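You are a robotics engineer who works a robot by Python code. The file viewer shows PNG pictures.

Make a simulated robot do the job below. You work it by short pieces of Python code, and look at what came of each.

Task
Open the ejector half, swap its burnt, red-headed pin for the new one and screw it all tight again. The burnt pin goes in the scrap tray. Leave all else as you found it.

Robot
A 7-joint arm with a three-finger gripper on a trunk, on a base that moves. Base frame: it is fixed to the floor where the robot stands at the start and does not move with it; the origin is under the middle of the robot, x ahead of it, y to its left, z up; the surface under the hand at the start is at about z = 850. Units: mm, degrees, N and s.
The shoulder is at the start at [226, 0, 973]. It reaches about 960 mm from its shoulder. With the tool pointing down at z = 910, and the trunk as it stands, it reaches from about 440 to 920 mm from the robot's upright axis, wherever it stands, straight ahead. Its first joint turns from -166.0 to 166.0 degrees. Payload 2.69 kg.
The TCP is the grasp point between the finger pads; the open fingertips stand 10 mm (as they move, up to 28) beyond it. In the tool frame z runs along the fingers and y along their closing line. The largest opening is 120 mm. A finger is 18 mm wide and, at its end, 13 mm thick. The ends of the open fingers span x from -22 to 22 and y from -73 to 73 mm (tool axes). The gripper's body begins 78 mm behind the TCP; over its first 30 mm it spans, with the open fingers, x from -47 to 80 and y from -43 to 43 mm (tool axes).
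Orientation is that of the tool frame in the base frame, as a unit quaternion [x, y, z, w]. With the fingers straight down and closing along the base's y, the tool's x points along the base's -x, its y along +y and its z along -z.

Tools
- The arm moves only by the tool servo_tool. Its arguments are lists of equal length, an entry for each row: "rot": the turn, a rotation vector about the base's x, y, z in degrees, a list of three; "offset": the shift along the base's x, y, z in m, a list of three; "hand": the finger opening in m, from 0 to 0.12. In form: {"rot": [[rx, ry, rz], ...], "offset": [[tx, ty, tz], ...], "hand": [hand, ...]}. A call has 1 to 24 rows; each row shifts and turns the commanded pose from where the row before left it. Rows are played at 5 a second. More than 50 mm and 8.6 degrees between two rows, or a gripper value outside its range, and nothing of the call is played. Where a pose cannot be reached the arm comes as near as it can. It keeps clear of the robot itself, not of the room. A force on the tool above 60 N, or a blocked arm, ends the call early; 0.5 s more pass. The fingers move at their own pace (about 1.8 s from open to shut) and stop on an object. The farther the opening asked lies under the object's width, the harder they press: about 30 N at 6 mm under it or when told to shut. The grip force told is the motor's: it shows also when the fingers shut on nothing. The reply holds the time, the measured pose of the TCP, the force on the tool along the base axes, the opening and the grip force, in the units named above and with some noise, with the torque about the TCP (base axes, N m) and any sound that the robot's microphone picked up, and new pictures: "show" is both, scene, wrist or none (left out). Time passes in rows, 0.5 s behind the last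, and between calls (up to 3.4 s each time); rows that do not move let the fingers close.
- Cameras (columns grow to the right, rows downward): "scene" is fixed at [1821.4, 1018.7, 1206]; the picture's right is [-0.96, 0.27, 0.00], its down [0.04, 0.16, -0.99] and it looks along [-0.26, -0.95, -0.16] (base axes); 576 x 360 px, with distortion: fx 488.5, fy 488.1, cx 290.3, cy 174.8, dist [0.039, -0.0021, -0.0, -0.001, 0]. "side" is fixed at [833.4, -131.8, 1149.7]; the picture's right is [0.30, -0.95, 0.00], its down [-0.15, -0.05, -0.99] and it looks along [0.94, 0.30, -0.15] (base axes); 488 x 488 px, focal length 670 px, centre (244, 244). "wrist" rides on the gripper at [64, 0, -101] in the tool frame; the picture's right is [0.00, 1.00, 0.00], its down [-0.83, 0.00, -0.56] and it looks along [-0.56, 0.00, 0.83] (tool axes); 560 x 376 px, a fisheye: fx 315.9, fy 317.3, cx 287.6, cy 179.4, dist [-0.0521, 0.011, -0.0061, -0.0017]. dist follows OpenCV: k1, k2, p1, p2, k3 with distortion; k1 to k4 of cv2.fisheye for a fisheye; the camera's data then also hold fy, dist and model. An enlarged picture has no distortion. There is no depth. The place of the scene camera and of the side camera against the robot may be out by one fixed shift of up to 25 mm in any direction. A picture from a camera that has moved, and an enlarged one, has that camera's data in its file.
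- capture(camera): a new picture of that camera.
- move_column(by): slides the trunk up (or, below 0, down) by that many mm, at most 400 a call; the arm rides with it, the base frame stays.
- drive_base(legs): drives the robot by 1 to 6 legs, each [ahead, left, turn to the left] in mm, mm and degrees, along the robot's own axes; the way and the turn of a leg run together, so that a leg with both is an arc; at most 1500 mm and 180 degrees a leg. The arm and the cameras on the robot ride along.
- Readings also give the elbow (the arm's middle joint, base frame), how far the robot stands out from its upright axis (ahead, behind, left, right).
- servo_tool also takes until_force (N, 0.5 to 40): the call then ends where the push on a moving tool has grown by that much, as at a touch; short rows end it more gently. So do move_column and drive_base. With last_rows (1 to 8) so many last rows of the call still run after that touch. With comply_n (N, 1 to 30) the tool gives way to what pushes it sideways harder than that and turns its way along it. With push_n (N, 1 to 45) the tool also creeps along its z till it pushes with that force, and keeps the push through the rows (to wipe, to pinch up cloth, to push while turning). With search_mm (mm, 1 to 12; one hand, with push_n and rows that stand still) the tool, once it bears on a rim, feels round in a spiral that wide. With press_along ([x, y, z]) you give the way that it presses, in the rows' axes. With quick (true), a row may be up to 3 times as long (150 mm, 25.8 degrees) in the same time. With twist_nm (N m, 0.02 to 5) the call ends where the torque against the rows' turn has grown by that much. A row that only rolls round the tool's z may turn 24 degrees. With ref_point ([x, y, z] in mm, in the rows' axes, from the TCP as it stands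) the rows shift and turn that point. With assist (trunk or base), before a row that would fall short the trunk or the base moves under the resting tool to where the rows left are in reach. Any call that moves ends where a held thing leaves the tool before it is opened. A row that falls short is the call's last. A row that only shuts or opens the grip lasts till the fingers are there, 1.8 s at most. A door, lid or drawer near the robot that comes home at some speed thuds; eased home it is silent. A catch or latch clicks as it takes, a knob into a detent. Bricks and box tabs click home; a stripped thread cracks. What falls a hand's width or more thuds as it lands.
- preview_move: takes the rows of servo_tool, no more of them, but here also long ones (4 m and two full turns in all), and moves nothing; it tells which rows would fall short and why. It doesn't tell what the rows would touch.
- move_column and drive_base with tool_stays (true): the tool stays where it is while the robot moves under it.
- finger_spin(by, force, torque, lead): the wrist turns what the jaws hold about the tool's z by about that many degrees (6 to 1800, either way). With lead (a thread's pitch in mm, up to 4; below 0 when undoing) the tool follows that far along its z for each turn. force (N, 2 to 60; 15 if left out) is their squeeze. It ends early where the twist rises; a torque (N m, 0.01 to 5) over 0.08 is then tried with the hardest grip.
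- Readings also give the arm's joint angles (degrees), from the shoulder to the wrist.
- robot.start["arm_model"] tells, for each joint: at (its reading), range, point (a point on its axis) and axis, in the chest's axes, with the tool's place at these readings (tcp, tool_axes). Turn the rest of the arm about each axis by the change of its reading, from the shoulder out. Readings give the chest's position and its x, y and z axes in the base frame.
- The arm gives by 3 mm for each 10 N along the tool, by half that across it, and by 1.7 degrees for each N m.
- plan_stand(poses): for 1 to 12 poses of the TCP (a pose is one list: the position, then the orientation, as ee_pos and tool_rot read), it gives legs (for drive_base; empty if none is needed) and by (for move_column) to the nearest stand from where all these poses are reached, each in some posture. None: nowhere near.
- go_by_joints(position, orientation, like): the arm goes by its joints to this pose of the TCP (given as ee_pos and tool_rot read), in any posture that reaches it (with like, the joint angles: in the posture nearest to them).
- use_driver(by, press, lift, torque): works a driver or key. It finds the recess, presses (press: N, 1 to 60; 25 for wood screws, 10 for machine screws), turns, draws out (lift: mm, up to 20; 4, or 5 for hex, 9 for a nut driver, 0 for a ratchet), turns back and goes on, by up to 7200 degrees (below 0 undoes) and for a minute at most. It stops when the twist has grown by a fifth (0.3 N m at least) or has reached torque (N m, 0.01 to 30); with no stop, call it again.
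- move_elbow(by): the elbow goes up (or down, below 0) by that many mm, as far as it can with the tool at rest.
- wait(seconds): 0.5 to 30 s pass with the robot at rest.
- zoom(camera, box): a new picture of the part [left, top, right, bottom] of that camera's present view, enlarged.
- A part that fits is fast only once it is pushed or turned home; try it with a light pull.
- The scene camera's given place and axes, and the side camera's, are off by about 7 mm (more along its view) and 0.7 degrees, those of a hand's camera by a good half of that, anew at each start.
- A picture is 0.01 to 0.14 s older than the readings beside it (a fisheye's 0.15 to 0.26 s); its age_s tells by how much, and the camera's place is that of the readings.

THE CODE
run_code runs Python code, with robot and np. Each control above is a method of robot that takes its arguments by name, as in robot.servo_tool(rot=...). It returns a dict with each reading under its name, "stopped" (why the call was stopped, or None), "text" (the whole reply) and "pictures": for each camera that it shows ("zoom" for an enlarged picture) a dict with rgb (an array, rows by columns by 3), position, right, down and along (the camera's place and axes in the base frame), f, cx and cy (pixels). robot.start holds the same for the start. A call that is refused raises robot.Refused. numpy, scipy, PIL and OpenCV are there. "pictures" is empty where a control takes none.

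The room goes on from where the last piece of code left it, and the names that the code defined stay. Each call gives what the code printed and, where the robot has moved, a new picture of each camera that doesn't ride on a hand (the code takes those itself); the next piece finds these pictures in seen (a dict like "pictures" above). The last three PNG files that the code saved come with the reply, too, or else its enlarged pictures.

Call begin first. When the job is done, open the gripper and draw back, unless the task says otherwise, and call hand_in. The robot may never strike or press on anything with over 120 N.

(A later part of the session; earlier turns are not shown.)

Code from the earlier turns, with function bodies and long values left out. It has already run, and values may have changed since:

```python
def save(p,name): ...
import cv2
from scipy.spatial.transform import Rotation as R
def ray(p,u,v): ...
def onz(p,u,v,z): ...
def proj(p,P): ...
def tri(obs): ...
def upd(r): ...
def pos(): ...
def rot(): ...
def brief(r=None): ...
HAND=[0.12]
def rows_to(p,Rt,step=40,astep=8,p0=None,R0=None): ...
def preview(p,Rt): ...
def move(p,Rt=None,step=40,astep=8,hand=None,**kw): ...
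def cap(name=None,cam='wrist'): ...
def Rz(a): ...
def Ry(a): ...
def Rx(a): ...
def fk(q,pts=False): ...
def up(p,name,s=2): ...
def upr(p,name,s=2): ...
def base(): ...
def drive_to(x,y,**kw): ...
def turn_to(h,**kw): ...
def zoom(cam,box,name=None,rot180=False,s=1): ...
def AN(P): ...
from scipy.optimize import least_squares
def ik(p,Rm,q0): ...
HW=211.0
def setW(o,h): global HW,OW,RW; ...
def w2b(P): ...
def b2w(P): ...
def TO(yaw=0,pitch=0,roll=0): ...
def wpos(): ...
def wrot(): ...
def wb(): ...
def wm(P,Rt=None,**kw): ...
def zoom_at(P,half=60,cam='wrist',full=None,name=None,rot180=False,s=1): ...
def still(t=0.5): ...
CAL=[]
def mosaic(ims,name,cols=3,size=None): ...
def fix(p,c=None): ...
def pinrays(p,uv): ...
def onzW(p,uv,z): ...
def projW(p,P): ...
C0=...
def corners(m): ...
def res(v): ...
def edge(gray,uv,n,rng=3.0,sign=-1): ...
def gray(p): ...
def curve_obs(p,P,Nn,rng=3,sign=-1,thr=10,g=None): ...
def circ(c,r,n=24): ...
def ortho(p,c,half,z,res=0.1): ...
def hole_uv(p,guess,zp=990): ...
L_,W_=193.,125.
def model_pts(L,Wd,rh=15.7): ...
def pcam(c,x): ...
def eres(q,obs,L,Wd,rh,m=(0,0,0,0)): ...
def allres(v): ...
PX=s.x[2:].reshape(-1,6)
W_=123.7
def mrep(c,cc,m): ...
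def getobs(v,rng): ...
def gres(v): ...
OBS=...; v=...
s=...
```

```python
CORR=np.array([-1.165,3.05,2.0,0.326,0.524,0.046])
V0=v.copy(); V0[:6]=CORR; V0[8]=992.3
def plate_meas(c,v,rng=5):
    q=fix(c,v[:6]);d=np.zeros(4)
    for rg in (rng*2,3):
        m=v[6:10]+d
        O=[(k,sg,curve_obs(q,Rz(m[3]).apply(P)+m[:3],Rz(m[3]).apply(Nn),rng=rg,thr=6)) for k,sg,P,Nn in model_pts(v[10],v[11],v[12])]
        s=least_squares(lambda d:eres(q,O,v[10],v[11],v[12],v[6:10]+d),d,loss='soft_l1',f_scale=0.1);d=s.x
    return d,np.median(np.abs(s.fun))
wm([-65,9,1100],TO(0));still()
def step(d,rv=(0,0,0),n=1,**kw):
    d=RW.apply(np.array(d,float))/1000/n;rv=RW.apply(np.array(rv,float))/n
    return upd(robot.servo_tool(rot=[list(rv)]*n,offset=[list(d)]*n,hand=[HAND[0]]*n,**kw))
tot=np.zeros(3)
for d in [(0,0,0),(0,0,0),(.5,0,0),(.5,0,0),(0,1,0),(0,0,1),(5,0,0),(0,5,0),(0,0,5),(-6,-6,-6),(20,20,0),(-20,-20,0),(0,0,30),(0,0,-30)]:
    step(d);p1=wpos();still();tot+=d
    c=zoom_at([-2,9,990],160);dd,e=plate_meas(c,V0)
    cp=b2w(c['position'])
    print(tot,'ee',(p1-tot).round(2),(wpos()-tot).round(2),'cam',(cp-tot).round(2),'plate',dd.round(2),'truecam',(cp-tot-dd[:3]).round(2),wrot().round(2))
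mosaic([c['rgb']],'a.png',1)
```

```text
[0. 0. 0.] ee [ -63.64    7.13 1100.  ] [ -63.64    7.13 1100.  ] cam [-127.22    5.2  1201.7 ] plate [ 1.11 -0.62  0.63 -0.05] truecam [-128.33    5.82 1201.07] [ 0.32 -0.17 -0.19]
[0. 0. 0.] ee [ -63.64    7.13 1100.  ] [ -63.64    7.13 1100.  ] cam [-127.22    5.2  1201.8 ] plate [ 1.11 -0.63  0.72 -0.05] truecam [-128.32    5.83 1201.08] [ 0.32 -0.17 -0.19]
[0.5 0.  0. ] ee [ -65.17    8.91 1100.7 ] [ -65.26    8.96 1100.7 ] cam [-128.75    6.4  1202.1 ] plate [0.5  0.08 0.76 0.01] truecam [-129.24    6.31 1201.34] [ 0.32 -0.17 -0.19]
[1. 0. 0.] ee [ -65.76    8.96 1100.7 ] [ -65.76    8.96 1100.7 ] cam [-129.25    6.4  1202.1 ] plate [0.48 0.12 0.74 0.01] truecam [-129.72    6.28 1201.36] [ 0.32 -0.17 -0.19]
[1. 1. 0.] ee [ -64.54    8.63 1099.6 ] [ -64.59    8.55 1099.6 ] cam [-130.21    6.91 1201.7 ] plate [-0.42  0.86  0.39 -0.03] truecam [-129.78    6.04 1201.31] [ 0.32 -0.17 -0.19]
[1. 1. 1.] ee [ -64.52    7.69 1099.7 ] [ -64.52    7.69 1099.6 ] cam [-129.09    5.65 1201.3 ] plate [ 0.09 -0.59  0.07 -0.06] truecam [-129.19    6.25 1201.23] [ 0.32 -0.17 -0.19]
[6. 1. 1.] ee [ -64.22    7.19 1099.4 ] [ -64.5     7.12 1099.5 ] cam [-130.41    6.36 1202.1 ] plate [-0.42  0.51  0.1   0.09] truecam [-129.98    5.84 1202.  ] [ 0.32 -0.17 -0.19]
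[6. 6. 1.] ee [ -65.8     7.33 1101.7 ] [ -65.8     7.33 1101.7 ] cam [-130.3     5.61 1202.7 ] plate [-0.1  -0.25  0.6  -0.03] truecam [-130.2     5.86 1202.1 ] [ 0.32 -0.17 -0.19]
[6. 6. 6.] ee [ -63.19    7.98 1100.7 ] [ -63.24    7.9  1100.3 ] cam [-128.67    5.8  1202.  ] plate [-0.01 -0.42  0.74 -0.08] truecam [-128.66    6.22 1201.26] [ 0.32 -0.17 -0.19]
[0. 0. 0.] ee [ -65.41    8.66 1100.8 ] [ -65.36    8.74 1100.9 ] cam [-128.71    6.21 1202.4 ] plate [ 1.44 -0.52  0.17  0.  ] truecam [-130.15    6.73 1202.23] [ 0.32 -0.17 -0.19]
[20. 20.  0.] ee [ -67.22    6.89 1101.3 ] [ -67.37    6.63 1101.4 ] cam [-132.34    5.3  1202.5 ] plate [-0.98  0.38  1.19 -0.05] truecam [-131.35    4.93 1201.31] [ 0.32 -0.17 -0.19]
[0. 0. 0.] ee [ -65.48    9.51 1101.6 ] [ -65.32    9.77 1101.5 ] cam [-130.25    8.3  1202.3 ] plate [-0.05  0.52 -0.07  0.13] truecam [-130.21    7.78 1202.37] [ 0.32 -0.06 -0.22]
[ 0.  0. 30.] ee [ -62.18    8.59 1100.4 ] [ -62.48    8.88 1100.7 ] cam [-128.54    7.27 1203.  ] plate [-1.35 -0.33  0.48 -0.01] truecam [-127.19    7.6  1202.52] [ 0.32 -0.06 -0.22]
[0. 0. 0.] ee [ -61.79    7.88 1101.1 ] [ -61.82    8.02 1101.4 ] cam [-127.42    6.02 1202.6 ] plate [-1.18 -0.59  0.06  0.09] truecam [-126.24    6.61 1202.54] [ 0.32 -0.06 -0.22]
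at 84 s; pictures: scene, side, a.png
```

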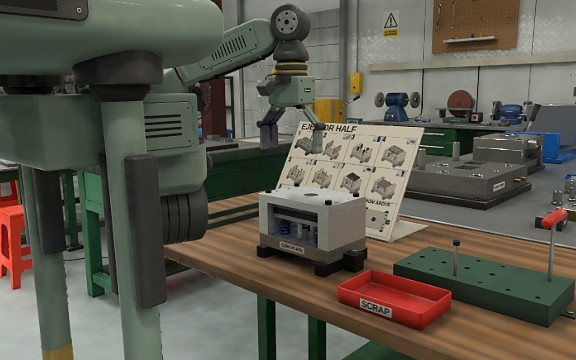

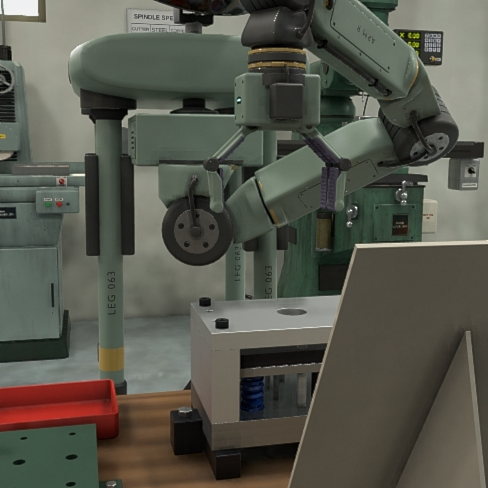

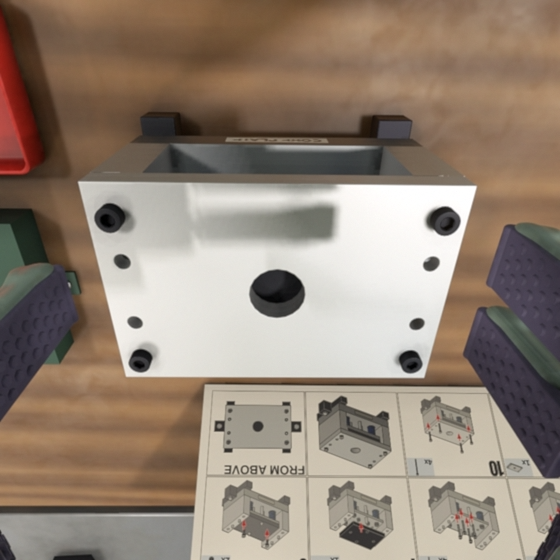

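```python
def inreach(P,Rt):
    d=w2b(P)-pos(); rv=np.degrees((Rt*rot().inv()).as_rotvec())
    r=robot.preview_move(rot=[list(rv)],offset=[list(d/1000)],hand=[HAND[0]]); return r['text'].startswith('every')
for yaw,pit,rol,dist in [(0,22,0,230),(0,10,20,230),(0,10,-20,230),(0,-12,0,220),(60,15,0,230),(90,0,20,230),(90,-18,0,240),(135,-15,0,230),(180,-22,0,230),(180,-10,18,230),(180,-10,-18,230),(220,-10,0,230),(180,0,0,200),(90,0,0,230),(20,0,0,220)]:
    Rt=TO(yaw,pit,rol);Rw=RW.inv()*Rt
    P=np.array([-2,9,992])-Rw.apply([-0.45,0,0.893])*dist-Rw.apply([64,0,-101])
    low=min((P+Rw.apply([x,y,12]))[2] for x in(-22,22) for y in (-73,73))
    if low<1030: P[2]+=1030-low
    if not inreach(P,Rt): print('skip',yaw,pit,rol);continue
    wm(P,Rt);still()
    c=zoom_at([-2,9,992],170);CAL.append(c);print(yaw,pit,rol,P.round(0),plate_meas(c,V0))
mosaic([c['rgb'] for c in CAL[7:]],'a.png',5,(300,300))
```

```text
0 22 0 [ -78.    9. 1074.] (array([-0.773,  0.087,  0.868, -0.055]), np.float64(0.2253166477261459))
0 10 20 [ -58.  -27. 1082.] (array([-0.071,  1.017,  1.279,  0.181]), np.float64(0.11546059240090045))
0 10 -20 [ -58.   45. 1082.] (array([-1.393,  1.745, -0.843, -0.224]), np.float64(0.16128011203056403))
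0 -12 0 [ -16.    9. 1093.] (array([ 1.094, -0.564,  1.586, -0.052]), np.float64(0.06586630048420172))
60 15 0 [ -35.  -47. 1083.] (array([0.189, 0.188, 0.298, 0.113]), np.float64(0.1133218724820999))
90 0 20 [  34.  -30. 1090.] (array([ 1.594, -0.033, -0.145,  0.024]), np.float64(0.1439122709178875))
90 -18 0 [  -2.    2. 1113.] (array([-0.609,  0.559,  0.22 ,  0.064]), np.float64(0.12628668495813855))
135 -15 0 [   6.    1. 1103.] (array([-0.256,  0.623,  0.138,  0.039]), np.float64(0.06866328797547894))
180 -22 0 [  -4.    9. 1104.] (array([-0.634, -0.093,  0.127, -0.043]), np.float64(0.04992383190177563))
180 -10 18 [  20.   41. 1097.] (array([-0.73 ,  1.325,  1.379,  0.301]), np.float64(0.08021039626025583))
180 -10 -18 [  20.  -23. 1097.] (array([-0.949, -0.993,  0.74 , -0.185]), np.float64(0.05750108355225336))
220 -10 0 [  14.   22. 1102.] (array([ 0.121, -0.644, -0.469,  0.075]), np.float64(0.06445796362499578))
180 0 0 [  24.    9. 1070.] (array([-0.342, -0.133,  0.391,  0.236]), np.float64(0.07069287064432217))
90 0 0 [  -2.  -31. 1096.] (array([-0.27 , -1.037, -0.1  ,  0.096]), np.float64(0.12758331783569155))
20 0 0 [ -35.   -3. 1087.] (array([-1.017,  0.471,  0.858,  0.127]), np.float64(0.07427662236208121))
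at 115 s; pictures: scene, side, a.png
```

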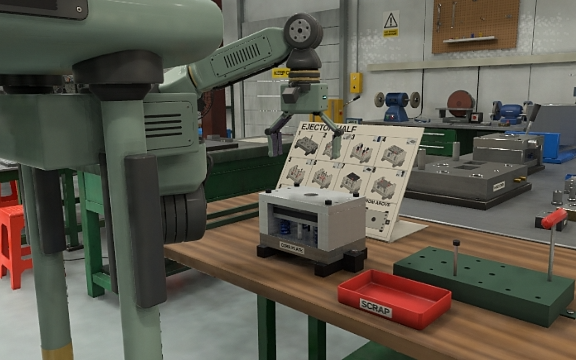

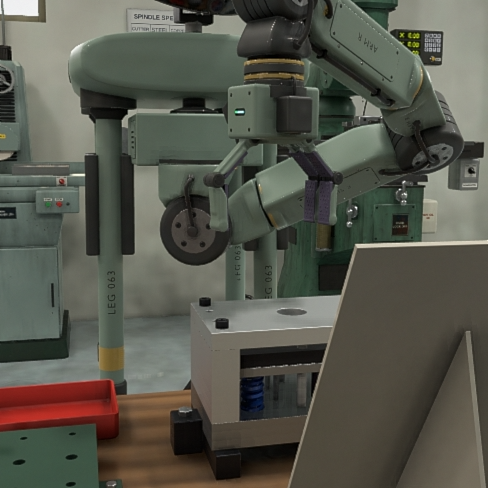

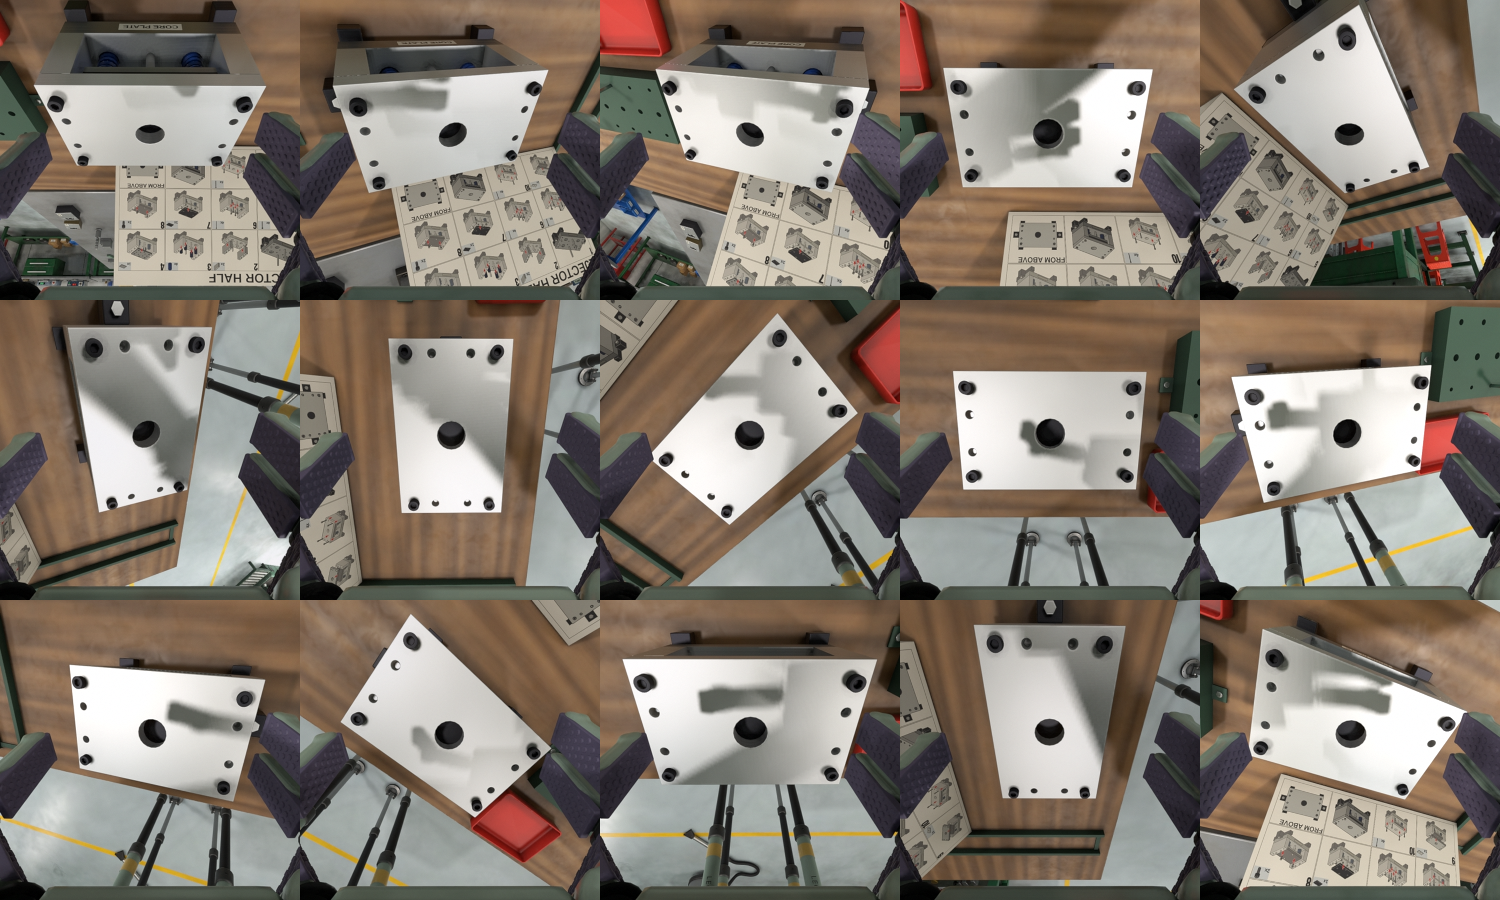

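```python
def nudge(q,x):
    q=dict(q);q['position']=np.array(q['position'])+RW.apply(x[:3]);M=R.from_rotvec(np.radians(RW.apply(x[3:6]))).as_matrix()@np.array([q['right'],q['down'],q['along']]).T
    q['right'],q['down'],q['along']=M.T;return q
n=len(CAL);v=V0.copy();X=np.zeros((n,6))
from scipy.sparse import lil_matrix
for it,rng in enumerate((6,2.5)):
    OBS=[]
    for c,x in zip(CAL,X):
        q=nudge(fix(c,v[:6]),x);m=v[6:10]
        OBS.append([(k,sg,curve_obs(q,Rz(m[3]).apply(P)+m[:3],Rz(m[3]).apply(Nn),rng=rng,thr=12)) for k,sg,P,Nn in model_pts(v[10],v[11],v[12])])
    def one(v,x,i):
        e=eres(nudge(fix(CAL[i],v[:6]),x),OBS[i],v[10],v[11],v[12],v[6:10])/0.12
        e=np.sign(e)*np.sqrt(np.log1p(e*e))*0.5
        return np.r_[e,x[:3]/0.6,x[3:]/0.1]
    def F(u): return np.concatenate([one(u[:13],u[13+6*i:19+6*i],i) for i in range(n)])
    ls=[len(one(v,X[i],i)) for i in range(n)];sp=lil_matrix((sum(ls),13+6*n));o=0
    for i,l in enumerate(ls): sp[o:o+l,:13]=1;sp[o:o+l,13+6*i:19+6*i]=1;o+=l
    from scipy.optimize._numdiff import approx_derivative
    u=np.r_[v,X.ravel()]
    for k in range(12):
        J=approx_derivative(F,u,sparsity=sp,method='2-point',abs_step=1e-4).toarray();f=F(u)
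        du=np.linalg.lstsq(J,-f,rcond=None)[0];a=1
        while a>0.05 and (F(u+a*du)**2).sum()>(f**2).sum(): a/=2
        u=u+a*du
    v=u[:13];X=u[13:].reshape(n,6);print(v,(F(u)**2).sum())
print(np.sqrt(np.diag(np.linalg.inv(J.T@J)))[:13]);print(X.std(0))
Ms=[];Ps=[]
for c in CAL:
    M=np.array([c['right'],c['down'],c['along']]).T
    Ps.append(c['R'].inv().apply(c['position']-c['tcp']));Ms.append(R.from_matrix(c['R'].inv().as_matrix()@M).as_euler('xyz',degrees=True))
print(np.mean(Ps,0),np.std(Ps,0),np.mean(Ms,0),np.std(Ms,0))
```

```text
[ -1.33   -0.037   4.723  -0.065   0.552  -0.082  -1.804   9.302 990.355   0.25  194.95  125.023  15.789] 246.07717932435125
[ -1.373  -0.069   4.731  -0.067   0.563  -0.089  -1.806   9.309 990.301   0.263 194.982 125.044  15.789] 224.99297104383498
[0.265 0.379 1.294 0.03  0.067 0.093 0.157 0.152 0.623 0.11  0.993 0.637 0.081]
[0.411 0.47  0.533 0.05  0.047 0.057]
[  64.374   -0.393 -101.084] [0.717 0.711 0.771] [-33.766  -0.     89.732] [0.096 0.102 0.083]
at 115 s; pictures: none, as the robot has not moved
```

```python
CORR=v[:6].copy()
CALQ=[nudge(fix(c),x) for c,x in zip(CAL,X)]
o=w2b([v[6],v[7],0]);setW(o,HW+v[9]);ZT=v[8];PL,PW,RH=v[10:13]
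print(OW,HW,ZT)
# camera in the tool frame
Mn=R.from_euler('xyz',np.mean(Ms,0),degrees=True)
CAMP=np.mean(Ps,0)+Mn.apply(CORR[:3]);CAMR=Mn*R.from_rotvec(np.radians(CORR[3:]))
print(CAMP,CAMR.as_euler('xyz',degrees=True))
def fitcirc(P):
    s=least_squares(lambda x:np.hypot(P[:,0]-x[0],P[:,1]-x[1])-x[2],[*P[:,:2].mean(0),3],loss='soft_l1',f_scale=0.1);return s.x,np.median(np.abs(s.fun))
for sx in(-1,1):
  for sy in (-1,1):
    out=[]
    for q in CALQ:
        P,Nn=circ([sx*20,sy*85,ZT],4.3);e=curve_obs(q,P,-Nn,rng=3,thr=12)
        if len(e)>18: out.append(fitcirc(onzW(q,e,ZT))[0])
    print(sx,sy,np.median(out,0),np.std(out,0),len(out))
wm([-60,0,1100],TO(0));still()
f=cap();ims=[]
for sx,sy in [(1,1),(1,-1),(-1,1),(-1,-1)]:
    z=zoom_at([sx*48,sy*85,ZT+5],30,full=f);ims.append(np.asarray(z['rgb'])[::-1,::-1])
mosaic(ims,'a.png',2)
mosaic([ortho(CALQ[k],[sx*48,sy*85],15,ZT+8,0.1) for k in (10,15,14) for sx,sy in [(1,1),(1,-1),(-1,1),(-1,-1)]],'b.png',4)
```

```text
[1502.818   26.482    0.   ] 211.2629766944722 990.3011020944758
[ 61.795  -1.754 -97.113] [-33.835   0.418  89.346]
-1 -1 [-19.891 -84.174   4.39 ] [0.062 0.074 0.061] 22
-1 1 [-19.915  84.153   4.357] [0.082 0.075 0.069] 22
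1 -1 [ 19.856 -84.151   4.403] [0.075 0.083 0.082] 22
1 1 [19.88  84.157  4.355] [0.091 0.09  0.099] 22
at 117 s; pictures: scene, side, a.png, b.png
```

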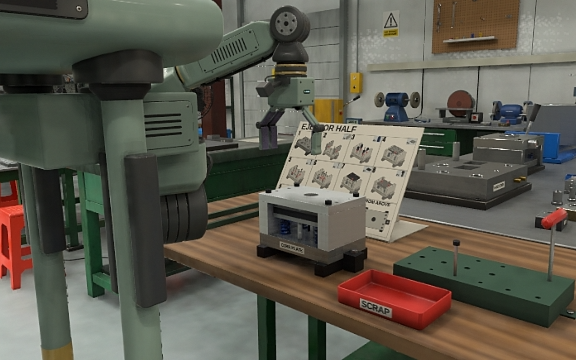

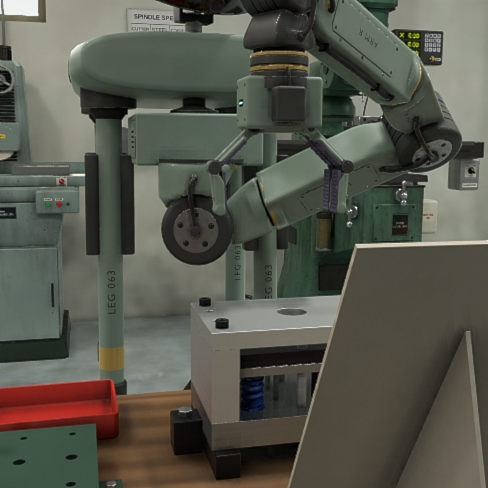

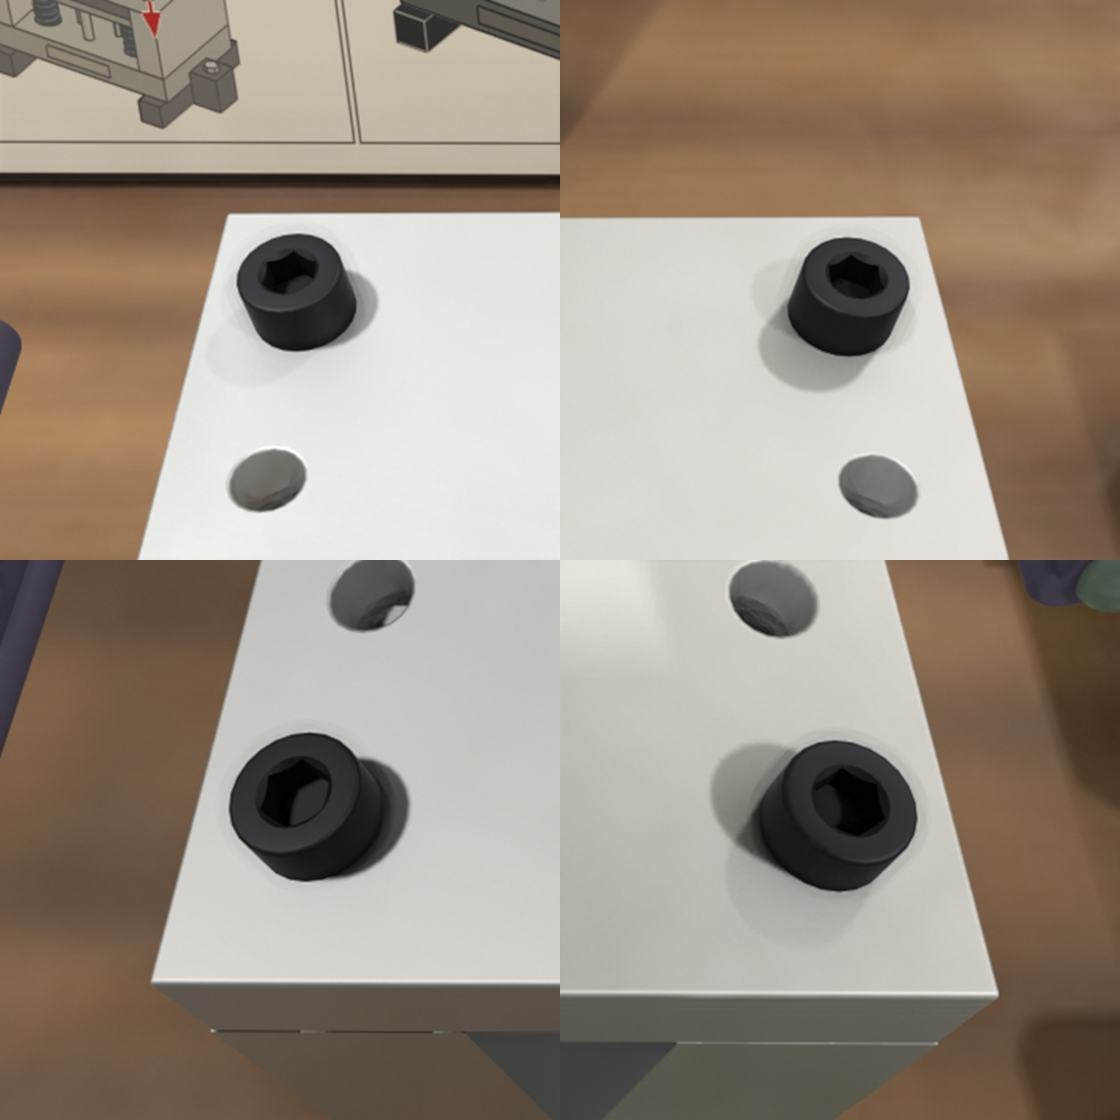

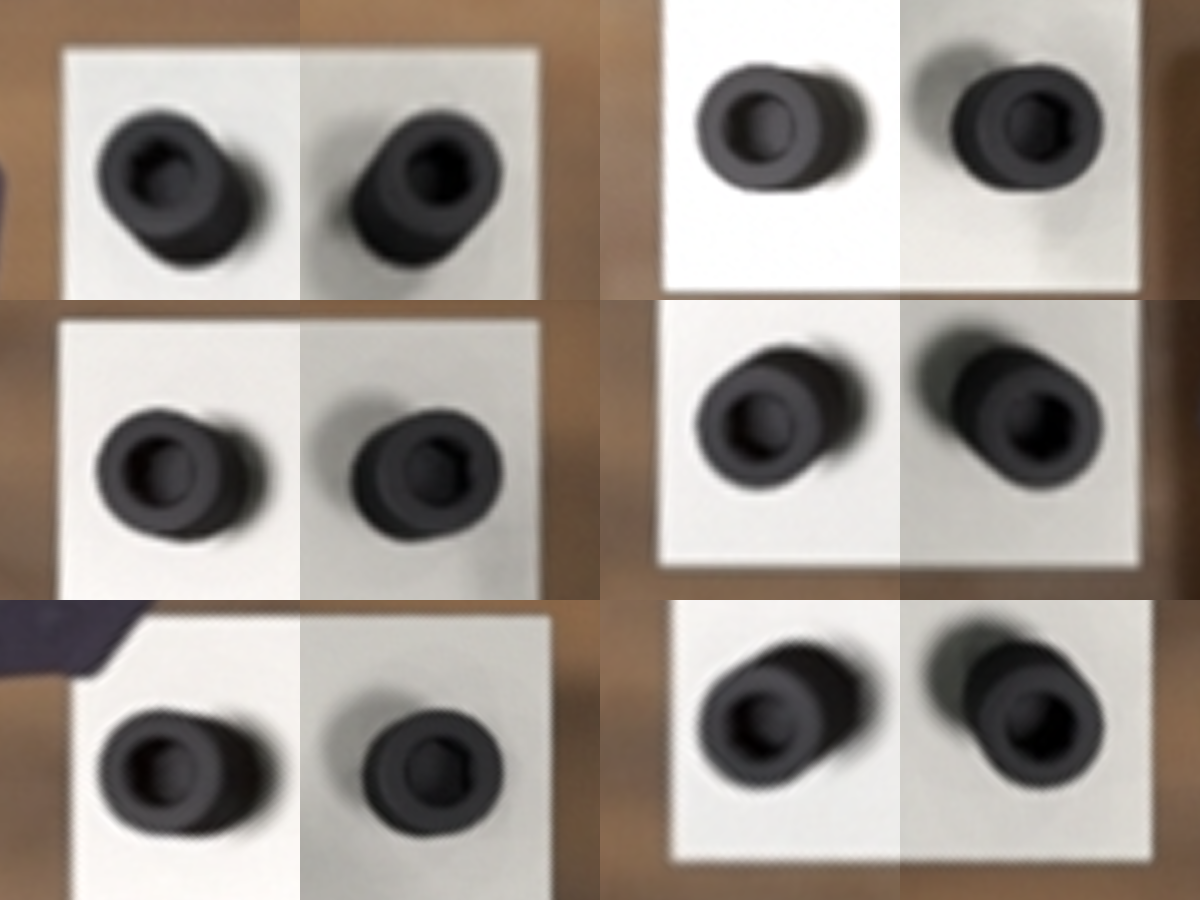

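```python
SUR=[]
def look(P,yaw,target,half=170,pit=0,rol=0):
    Rt=TO(yaw,pit,rol)
    if not inreach(P,Rt): print('skip',P,yaw); return None
    wm(P,Rt);still()
    c=zoom_at(target,half);return c
for P,yaw in [([-60,-330,1080],0),([40,-260,1080],-45),([30,-400,1090],90),([110,-330,1090],180)]:
    c=look(P,yaw,[40,-330,890]);wb()
    if c: SUR.append(c)
mosaic([c['rgb'] for c in SUR],'a.png',2,(800,800))
```

```text
t 120.7 W [ -57.2 -329.3 1079.4] yaw/lean [-0.2 -0.   0.3] F [ 0.6 -0.2  0.1] T [ 0.03 -0.01 -0.01] gap 120.0 gf 0.1 q [-16 119  70  99  58 102  87] stop None
t 122.9 W [  39.4 -260.5 1080.3] yaw/lean [-44.9   0.1  -0.1] F [ 0.1 -0.6 -0.6] T [ 0.01 -0.03  0.01] gap 120.0 gf 0.1 q [-22 111  68  92  67 110 146] stop None
t 127.4 W [  29.4 -400.3 1090.1] yaw/lean [90.1 -0.1  0.2] F [-0.4  0.3  0.5] T [ 0.   -0.01  0.01] gap 120.0 gf 0.1 q [  0 121  84  73  62 104  12] stop None
t 130.7 W [ 111.1 -327.8 1091.5] yaw/lean [179.8   0.2   0.3] F [ 0.7 -0.1  0.4] T [-0.02 -0.05 -0.01] gap 120.0 gf 0.0 q [ -7 120  86  66  63 105 -64] stop None
at 131 s; pictures: scene, side, a.png
```

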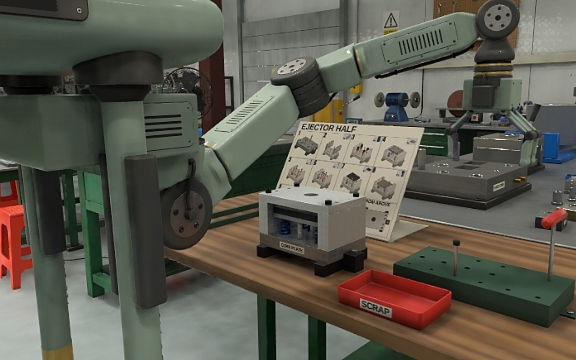

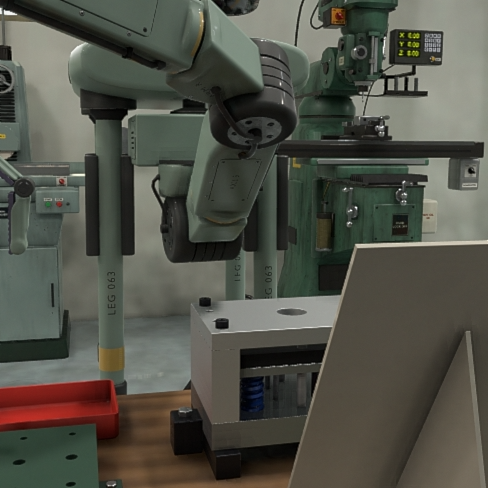

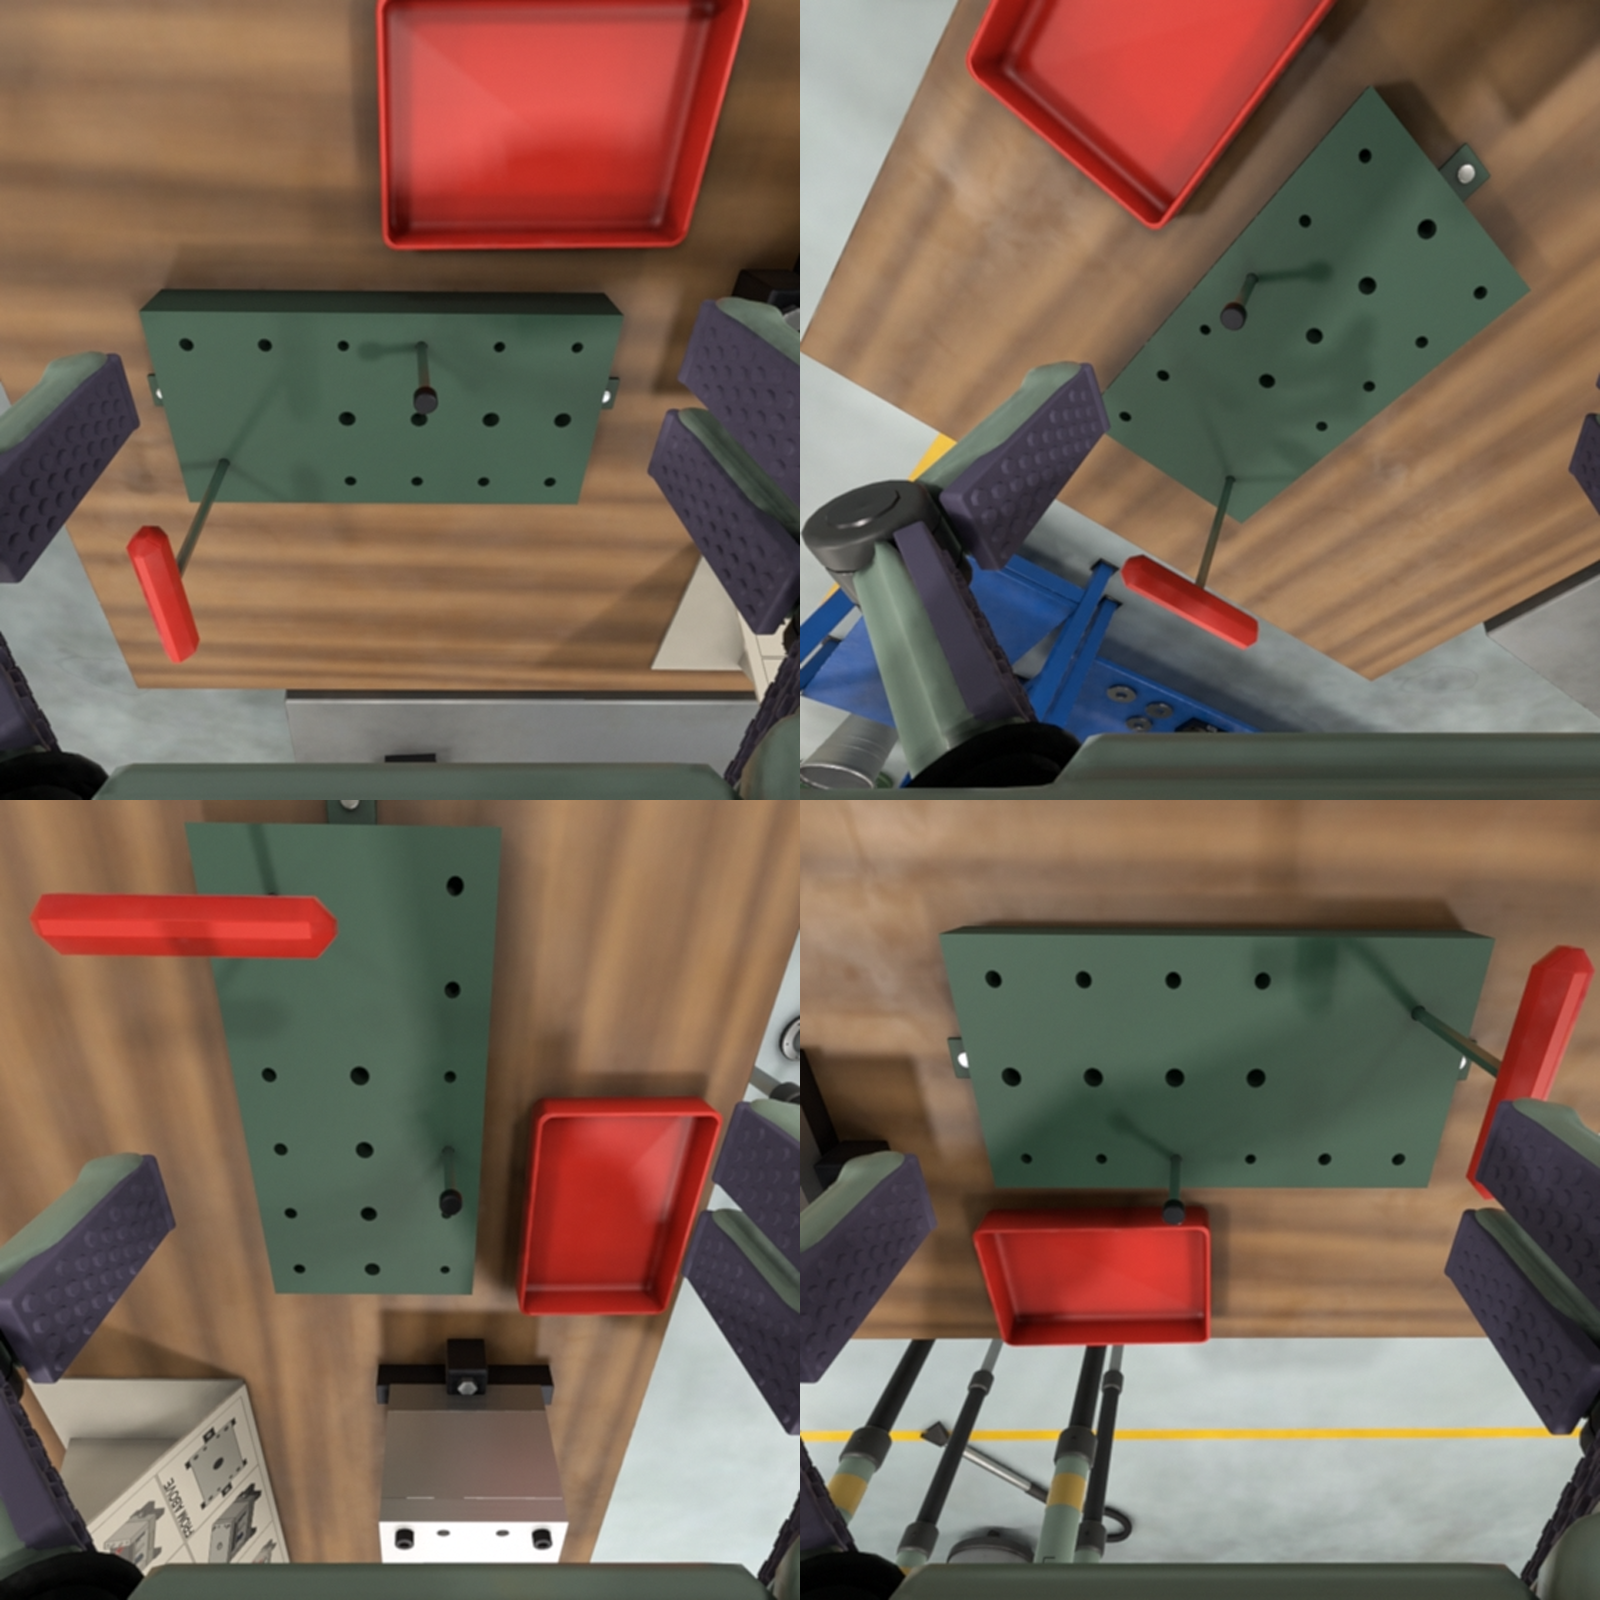

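```python
k=560/800
SQ=[fix(c) for c in SUR]
def T(*uvs,Q=None):
    Q=Q or SQ
    X,e=tri([(q,(uv[0]%800)*k-.15,(uv[1]%800)*k-.15) for q,uv in zip(Q,uvs) if uv]);return b2w(X).round(1),e
H={'f0':[(577,347),(1365,156),(445,1269),(1026,1158)],'f1':[(499,347),(1304,221),None,(1101,1158)],'f3':[(343,345),(1205,329),(450,1076),(1250,1159)],'f4':[(264,345),(1163,376),(452,989),(1324,1159)],'f5':[(186,344),(1125,416),(455,885),(1398,1159)],
'm0':[(562,420),(1427,229),(372,1269),(1011,1076)],'m1':[(490,419),(1367,285),(368,1213),(1093,1077)],'m2':[(419,419),(1314,336),(364,1149),(1174,1077)],'m3':[(347,418),(1267,381),(359,1075),(1256,1078)],
'b0':[(549,482),(1480,292),(299,1268),(993,979)],'b1':[(483,481),(1421,342),(290,1213),(1083,979)],'b2':[(417,481),(1369,386),(280,1149),(1173,980)],'b3':[(350,480),(1321,426),(269,1075),(1262,981)]}
HP={}
for n_,uv in H.items(): HP[n_],e=T(*uv);print(n_,HP[n_],e)
print('keyhole',T((224,462),(1229,480),None,(1417,1013)))
print('pinhole',T((421,346),(1252,277),(448,1151),(1176,1158)))
print('pintop',T((425,403),(1233,319),(451,1204),(1174,1215)))
print('handle front',T((147,538),(1125,574),(337,928),(1480,1185)))
print('handle back',T((183,655),(1255,635),(33,920),(1567,955)))
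print('corner',T((141,311),None,(502,828),(1427,1187)),T((622,315),(1370,87),(472,1294),(996,1187)),T((579,503),(1529,290),(276,1293),(941,935)),T((190,501),(1241,523),(186,822),(1495,938)))
print('tray',T((388,247),(1158,226),(537,1101),(1207,1228)),T((684,245),None,(520,1312),(976,1228)),T(None,(968,66),(719,1108),(1208,1342)),T(None,None,(665,1311),(1005,1343)))
print('table corner',T((138,687),(1370,680),None,None))
```

```text
f0 [  20.3 -227.5  884.8] [0.7, 0.66, 0.25, 0.29]
f1 [  20.4 -272.6  885. ] [0.62, 0.58, 0.3]
f3 [  20.1 -362.1  884.7] [0.39, 0.33, 0.05, 0.22]
f4 [  20.4 -407.2  885.3] [0.36, 0.6, 0.17, 0.16]
f5 [  20.2 -452.1  884.6] [0.25, 0.28, 0.16, 0.18]
m0 [  70.4 -227.4  885. ] [0.5, 0.37, 0.31, 0.43]
m1 [  70.2 -272.4  884.7] [0.4, 0.2, 0.37, 0.19]
m2 [  70.3 -317.3  884.9] [0.63, 0.5, 0.14, 0.08]
m3 [  70.2 -362.3  884.9] [0.73, 0.42, 0.21, 0.47]
b0 [ 120.1 -227.6  885. ] [0.29, 0.21, 0.22, 0.11]
b1 [ 120.1 -272.4  885. ] [0.64, 0.53, 0.49, 0.25]
b2 [ 120.1 -317.2  885.1] [0.6, 0.17, 0.33, 0.46]
b3 [ 119.8 -362.2  885.2] [0.54, 0.3, 0.4, 0.31]
keyhole (array([ 104.7, -444.4,  885.7]), [0.62, 0.77, 0.29])
pinhole (array([  20.2, -317.1,  884.7]), [0.16, 0.12, 0.51, 0.68])
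pintop (array([  20.3, -317.5,  948. ]), [0.49, 0.52, 0.27, 0.47])
handle front (array([  62.3, -443.5,  996.6]), [0.91, 3.25, 2.91, 3.16])
handle back (array([ 148.9, -444.3,  996.4]), [0.67, 1.84, 2.05, 1.5])
corner (array([   0.3, -473.9,  884.2]), [0.98, 0.47, 0.86]) (array([   0.6, -205.8,  885.3]), [0.65, 0.69, 0.36, 0.25]) (array([ 139.1, -205.4,  885. ]), [2.01, 0.95, 0.3, 1.25]) (array([ 139.6, -474.4,  884.2]), [0.69, 0.15, 0.25, 0.62])
tray (array([ -34.4, -338.4,  872.2]), [3.04, 1.34, 5.14, 3.58]) (array([ -36.7, -180.5,  876.4]), [2.49, 0.52, 2.39]) (array([-141.2, -340.2,  875.4]), [0.99, 1.45, 1.84]) (array([-147.2, -180.3,  873.2]), [0.71, 0.71])
table corner (array([ 422.9, -594.6,  849.4]), [0.19, 0.19])
at 131 s; pictures: none, as the robot has not moved
```

```python
wm([40,-250,1130],TO(60));wm([-40,100,1130],TO(45));
SUR2=[]
for P,yaw in [([-60,250,1060],60),([-120,385,1030],0),([-20,400,1040],100)]:
    c=look(P,yaw,[0,390,860],185);wb()
    if c: SUR2.append(c)
mosaic([c['rgb'] for c in SUR2],'a.png',2,(800,800))
ZS=zoom('scene',[250,180,374,280],'b.png',s=2)
ZD=zoom('side',[165,285,345,485],'c.png',s=2)
```

```text
t 138.5 W [ -57.4  249.2 1057.3] yaw/lean [60.  -0.3 -0.6] F [-0.2  0.3  0.2] T [ 0.03 -0.02 -0.02] gap 120.0 gf 0.0 q [-98 109  64 105  65 108 105] stop None
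skip [-120, 385, 1030] 0
t 138.5 W [ -57.4  249.2 1057.3] yaw/lean [60.  -0.3 -0.6] F [-0.2  0.3  0.2] T [ 0.03 -0.02 -0.02] gap 120.0 gf 0.0 q [-98 109  64 105  65 108 105] stop None
t 140.6 W [ -20.1  404.2 1043.2] yaw/lean [100.1   0.2   0.1] F [ 0.5 -0.9 -0.8] T [-0.01  0.01 -0.01] gap 120.0 gf 0.0 q [-91 110  77  76  73 107  91] stop None
at 141 s; pictures: scene, side, a.png, b.png, c.png
```

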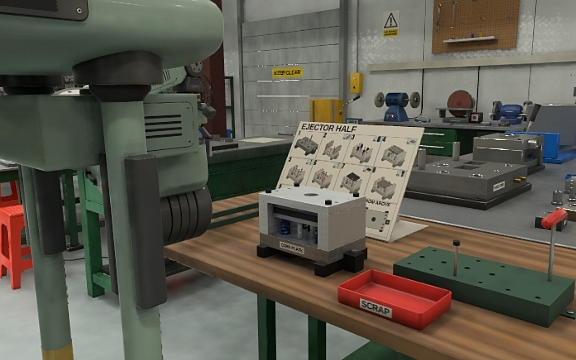

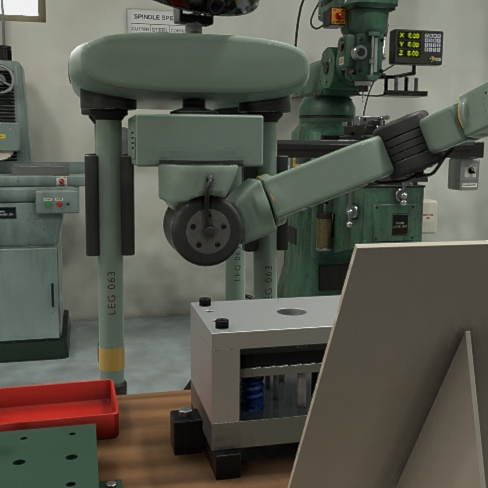

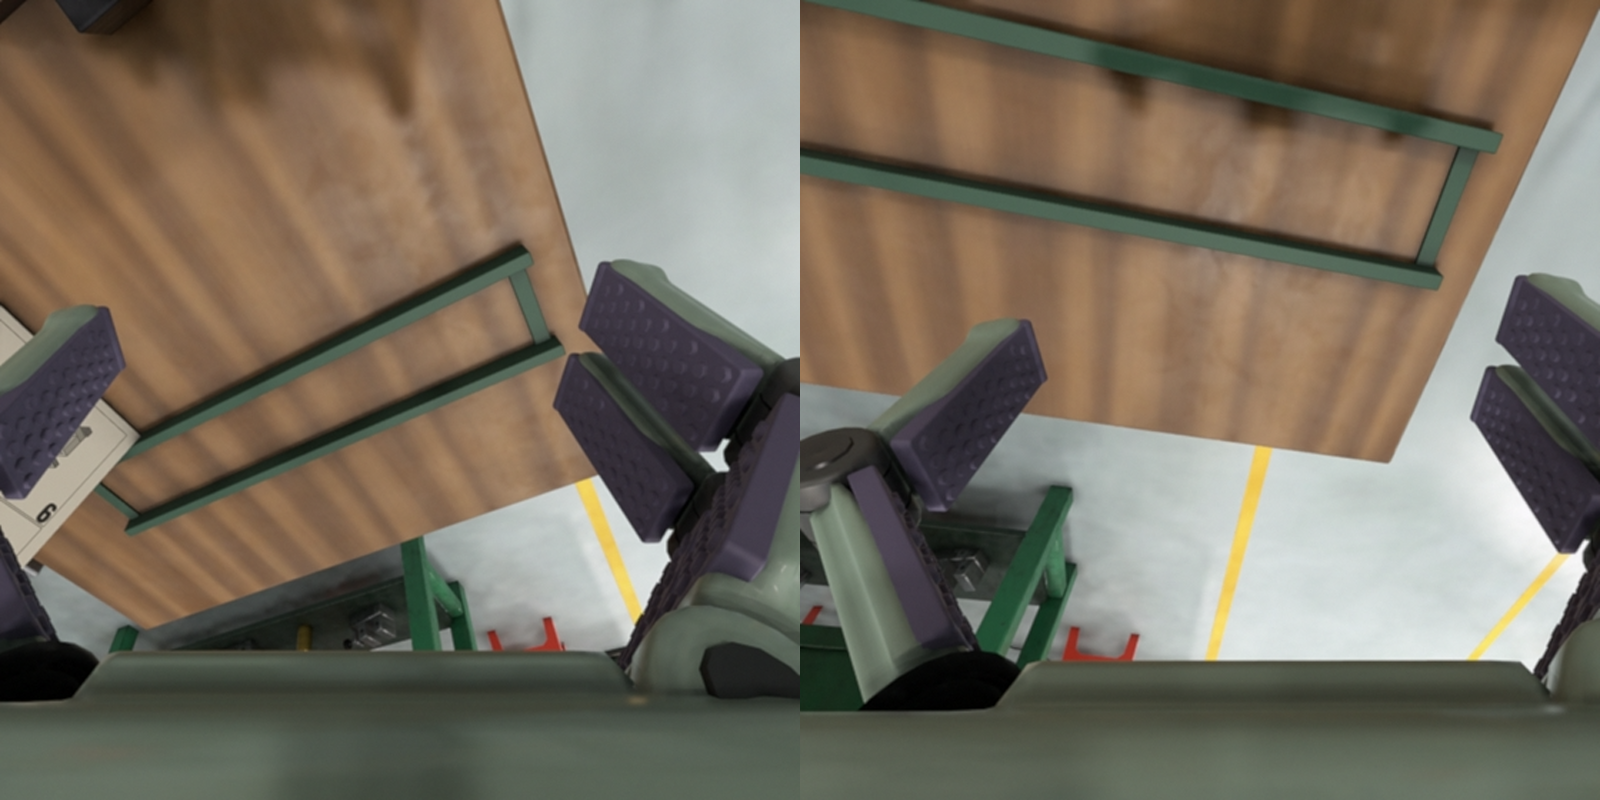

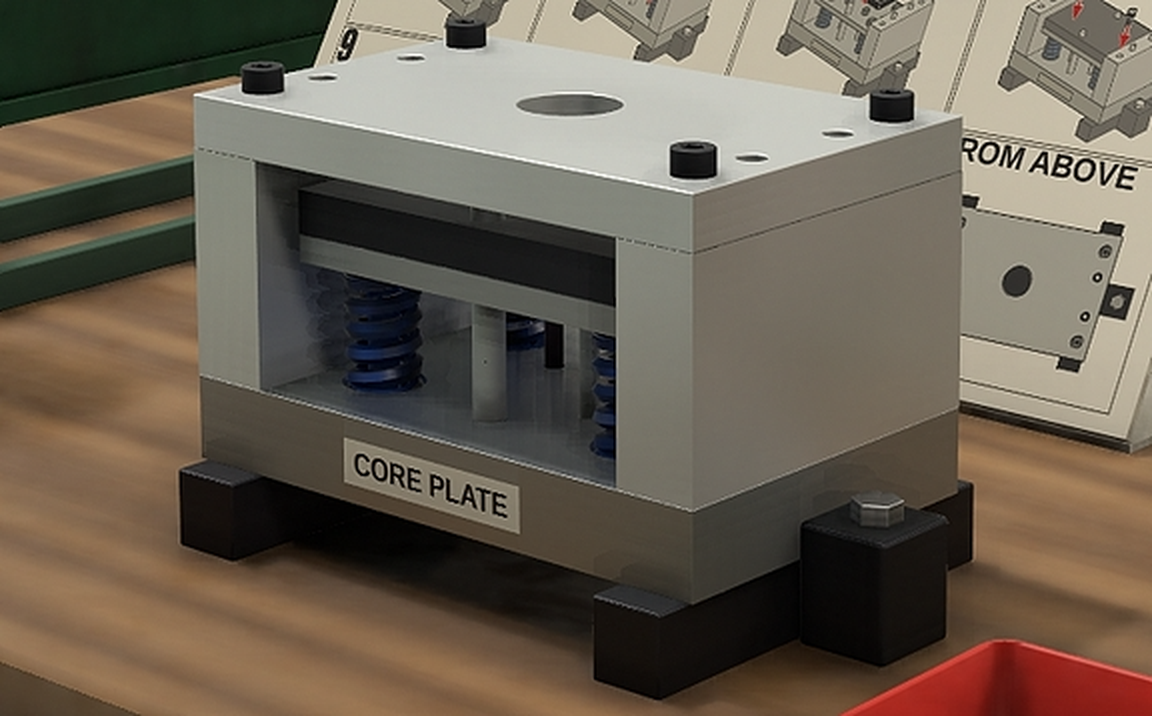

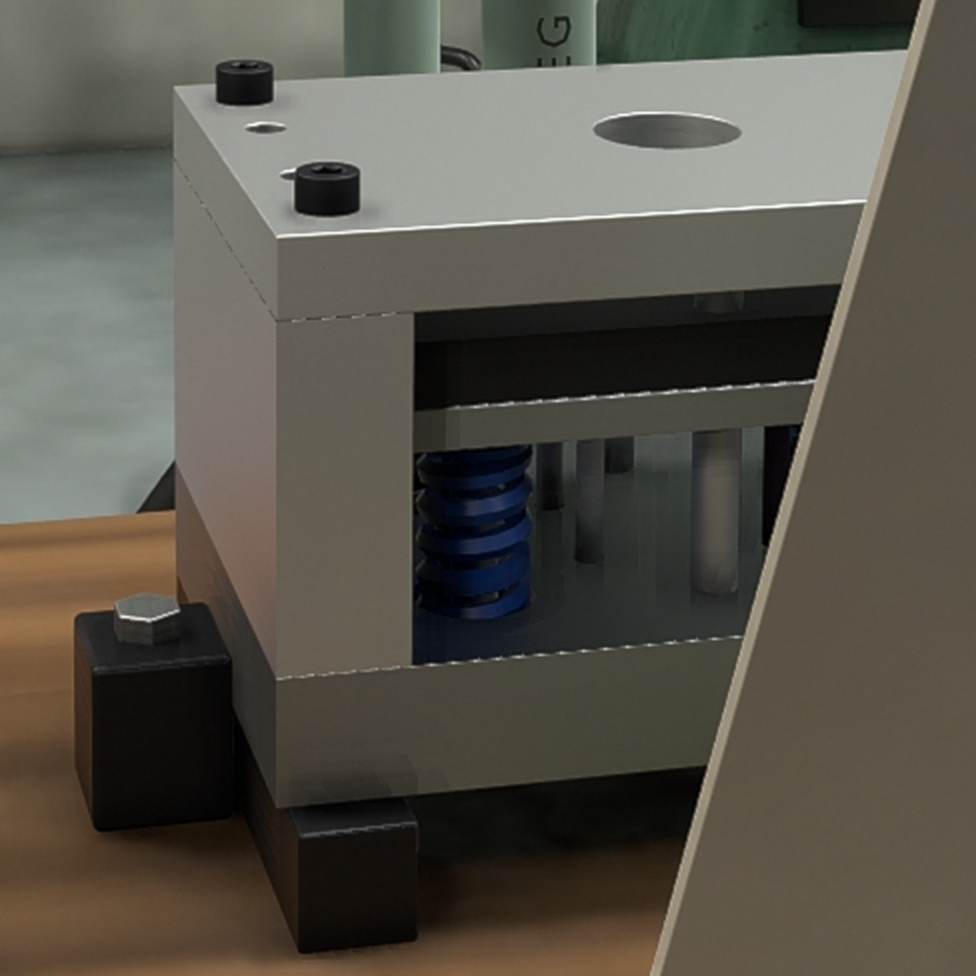

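```python
Q2=[fix(c) for c in SUR2]
print('rail in front',T((531,262),(1498,152),Q=Q2),'rail out front',T((564,353),(1437,289),Q=Q2))
for uv in [(531,262),(527,251),(564,353),(560,343),(130,535),(126,528),(135,445)]: print(uv,onzW(Q2[0],np.array(uv)*k,864))
print('board corner',onzW(Q2[0],np.array((138,435))*k,850))
ZS2=zoom('scene',[385,195,576,335],'a.png',s=2)
ZD2=zoom('side',[0,370,130,488],'b.png',s=2)
```

```text
rail in front (array([-139.4,  352.6,  865.7]), [1.48, 1.48]) rail out front (array([-139.1,  433.3,  864.6]), [0.58, 0.58])
(531, 262) [[-138.551  352.765  864.   ]]
(527, 251) [[-138.523  344.245  864.   ]]
(564, 353) [[-138.763  433.523  864.   ]]
(560, 343) [[-138.501  423.497  864.   ]]
(130, 535) [[289.19  432.857 864.   ]]
(126, 528) [[284.767 422.887 864.   ]]
(135, 445) [[199.186 345.591 864.   ]]
board corner [[202.42  345.463 850.   ]]
at 141 s; pictures: a.png, b.png
```

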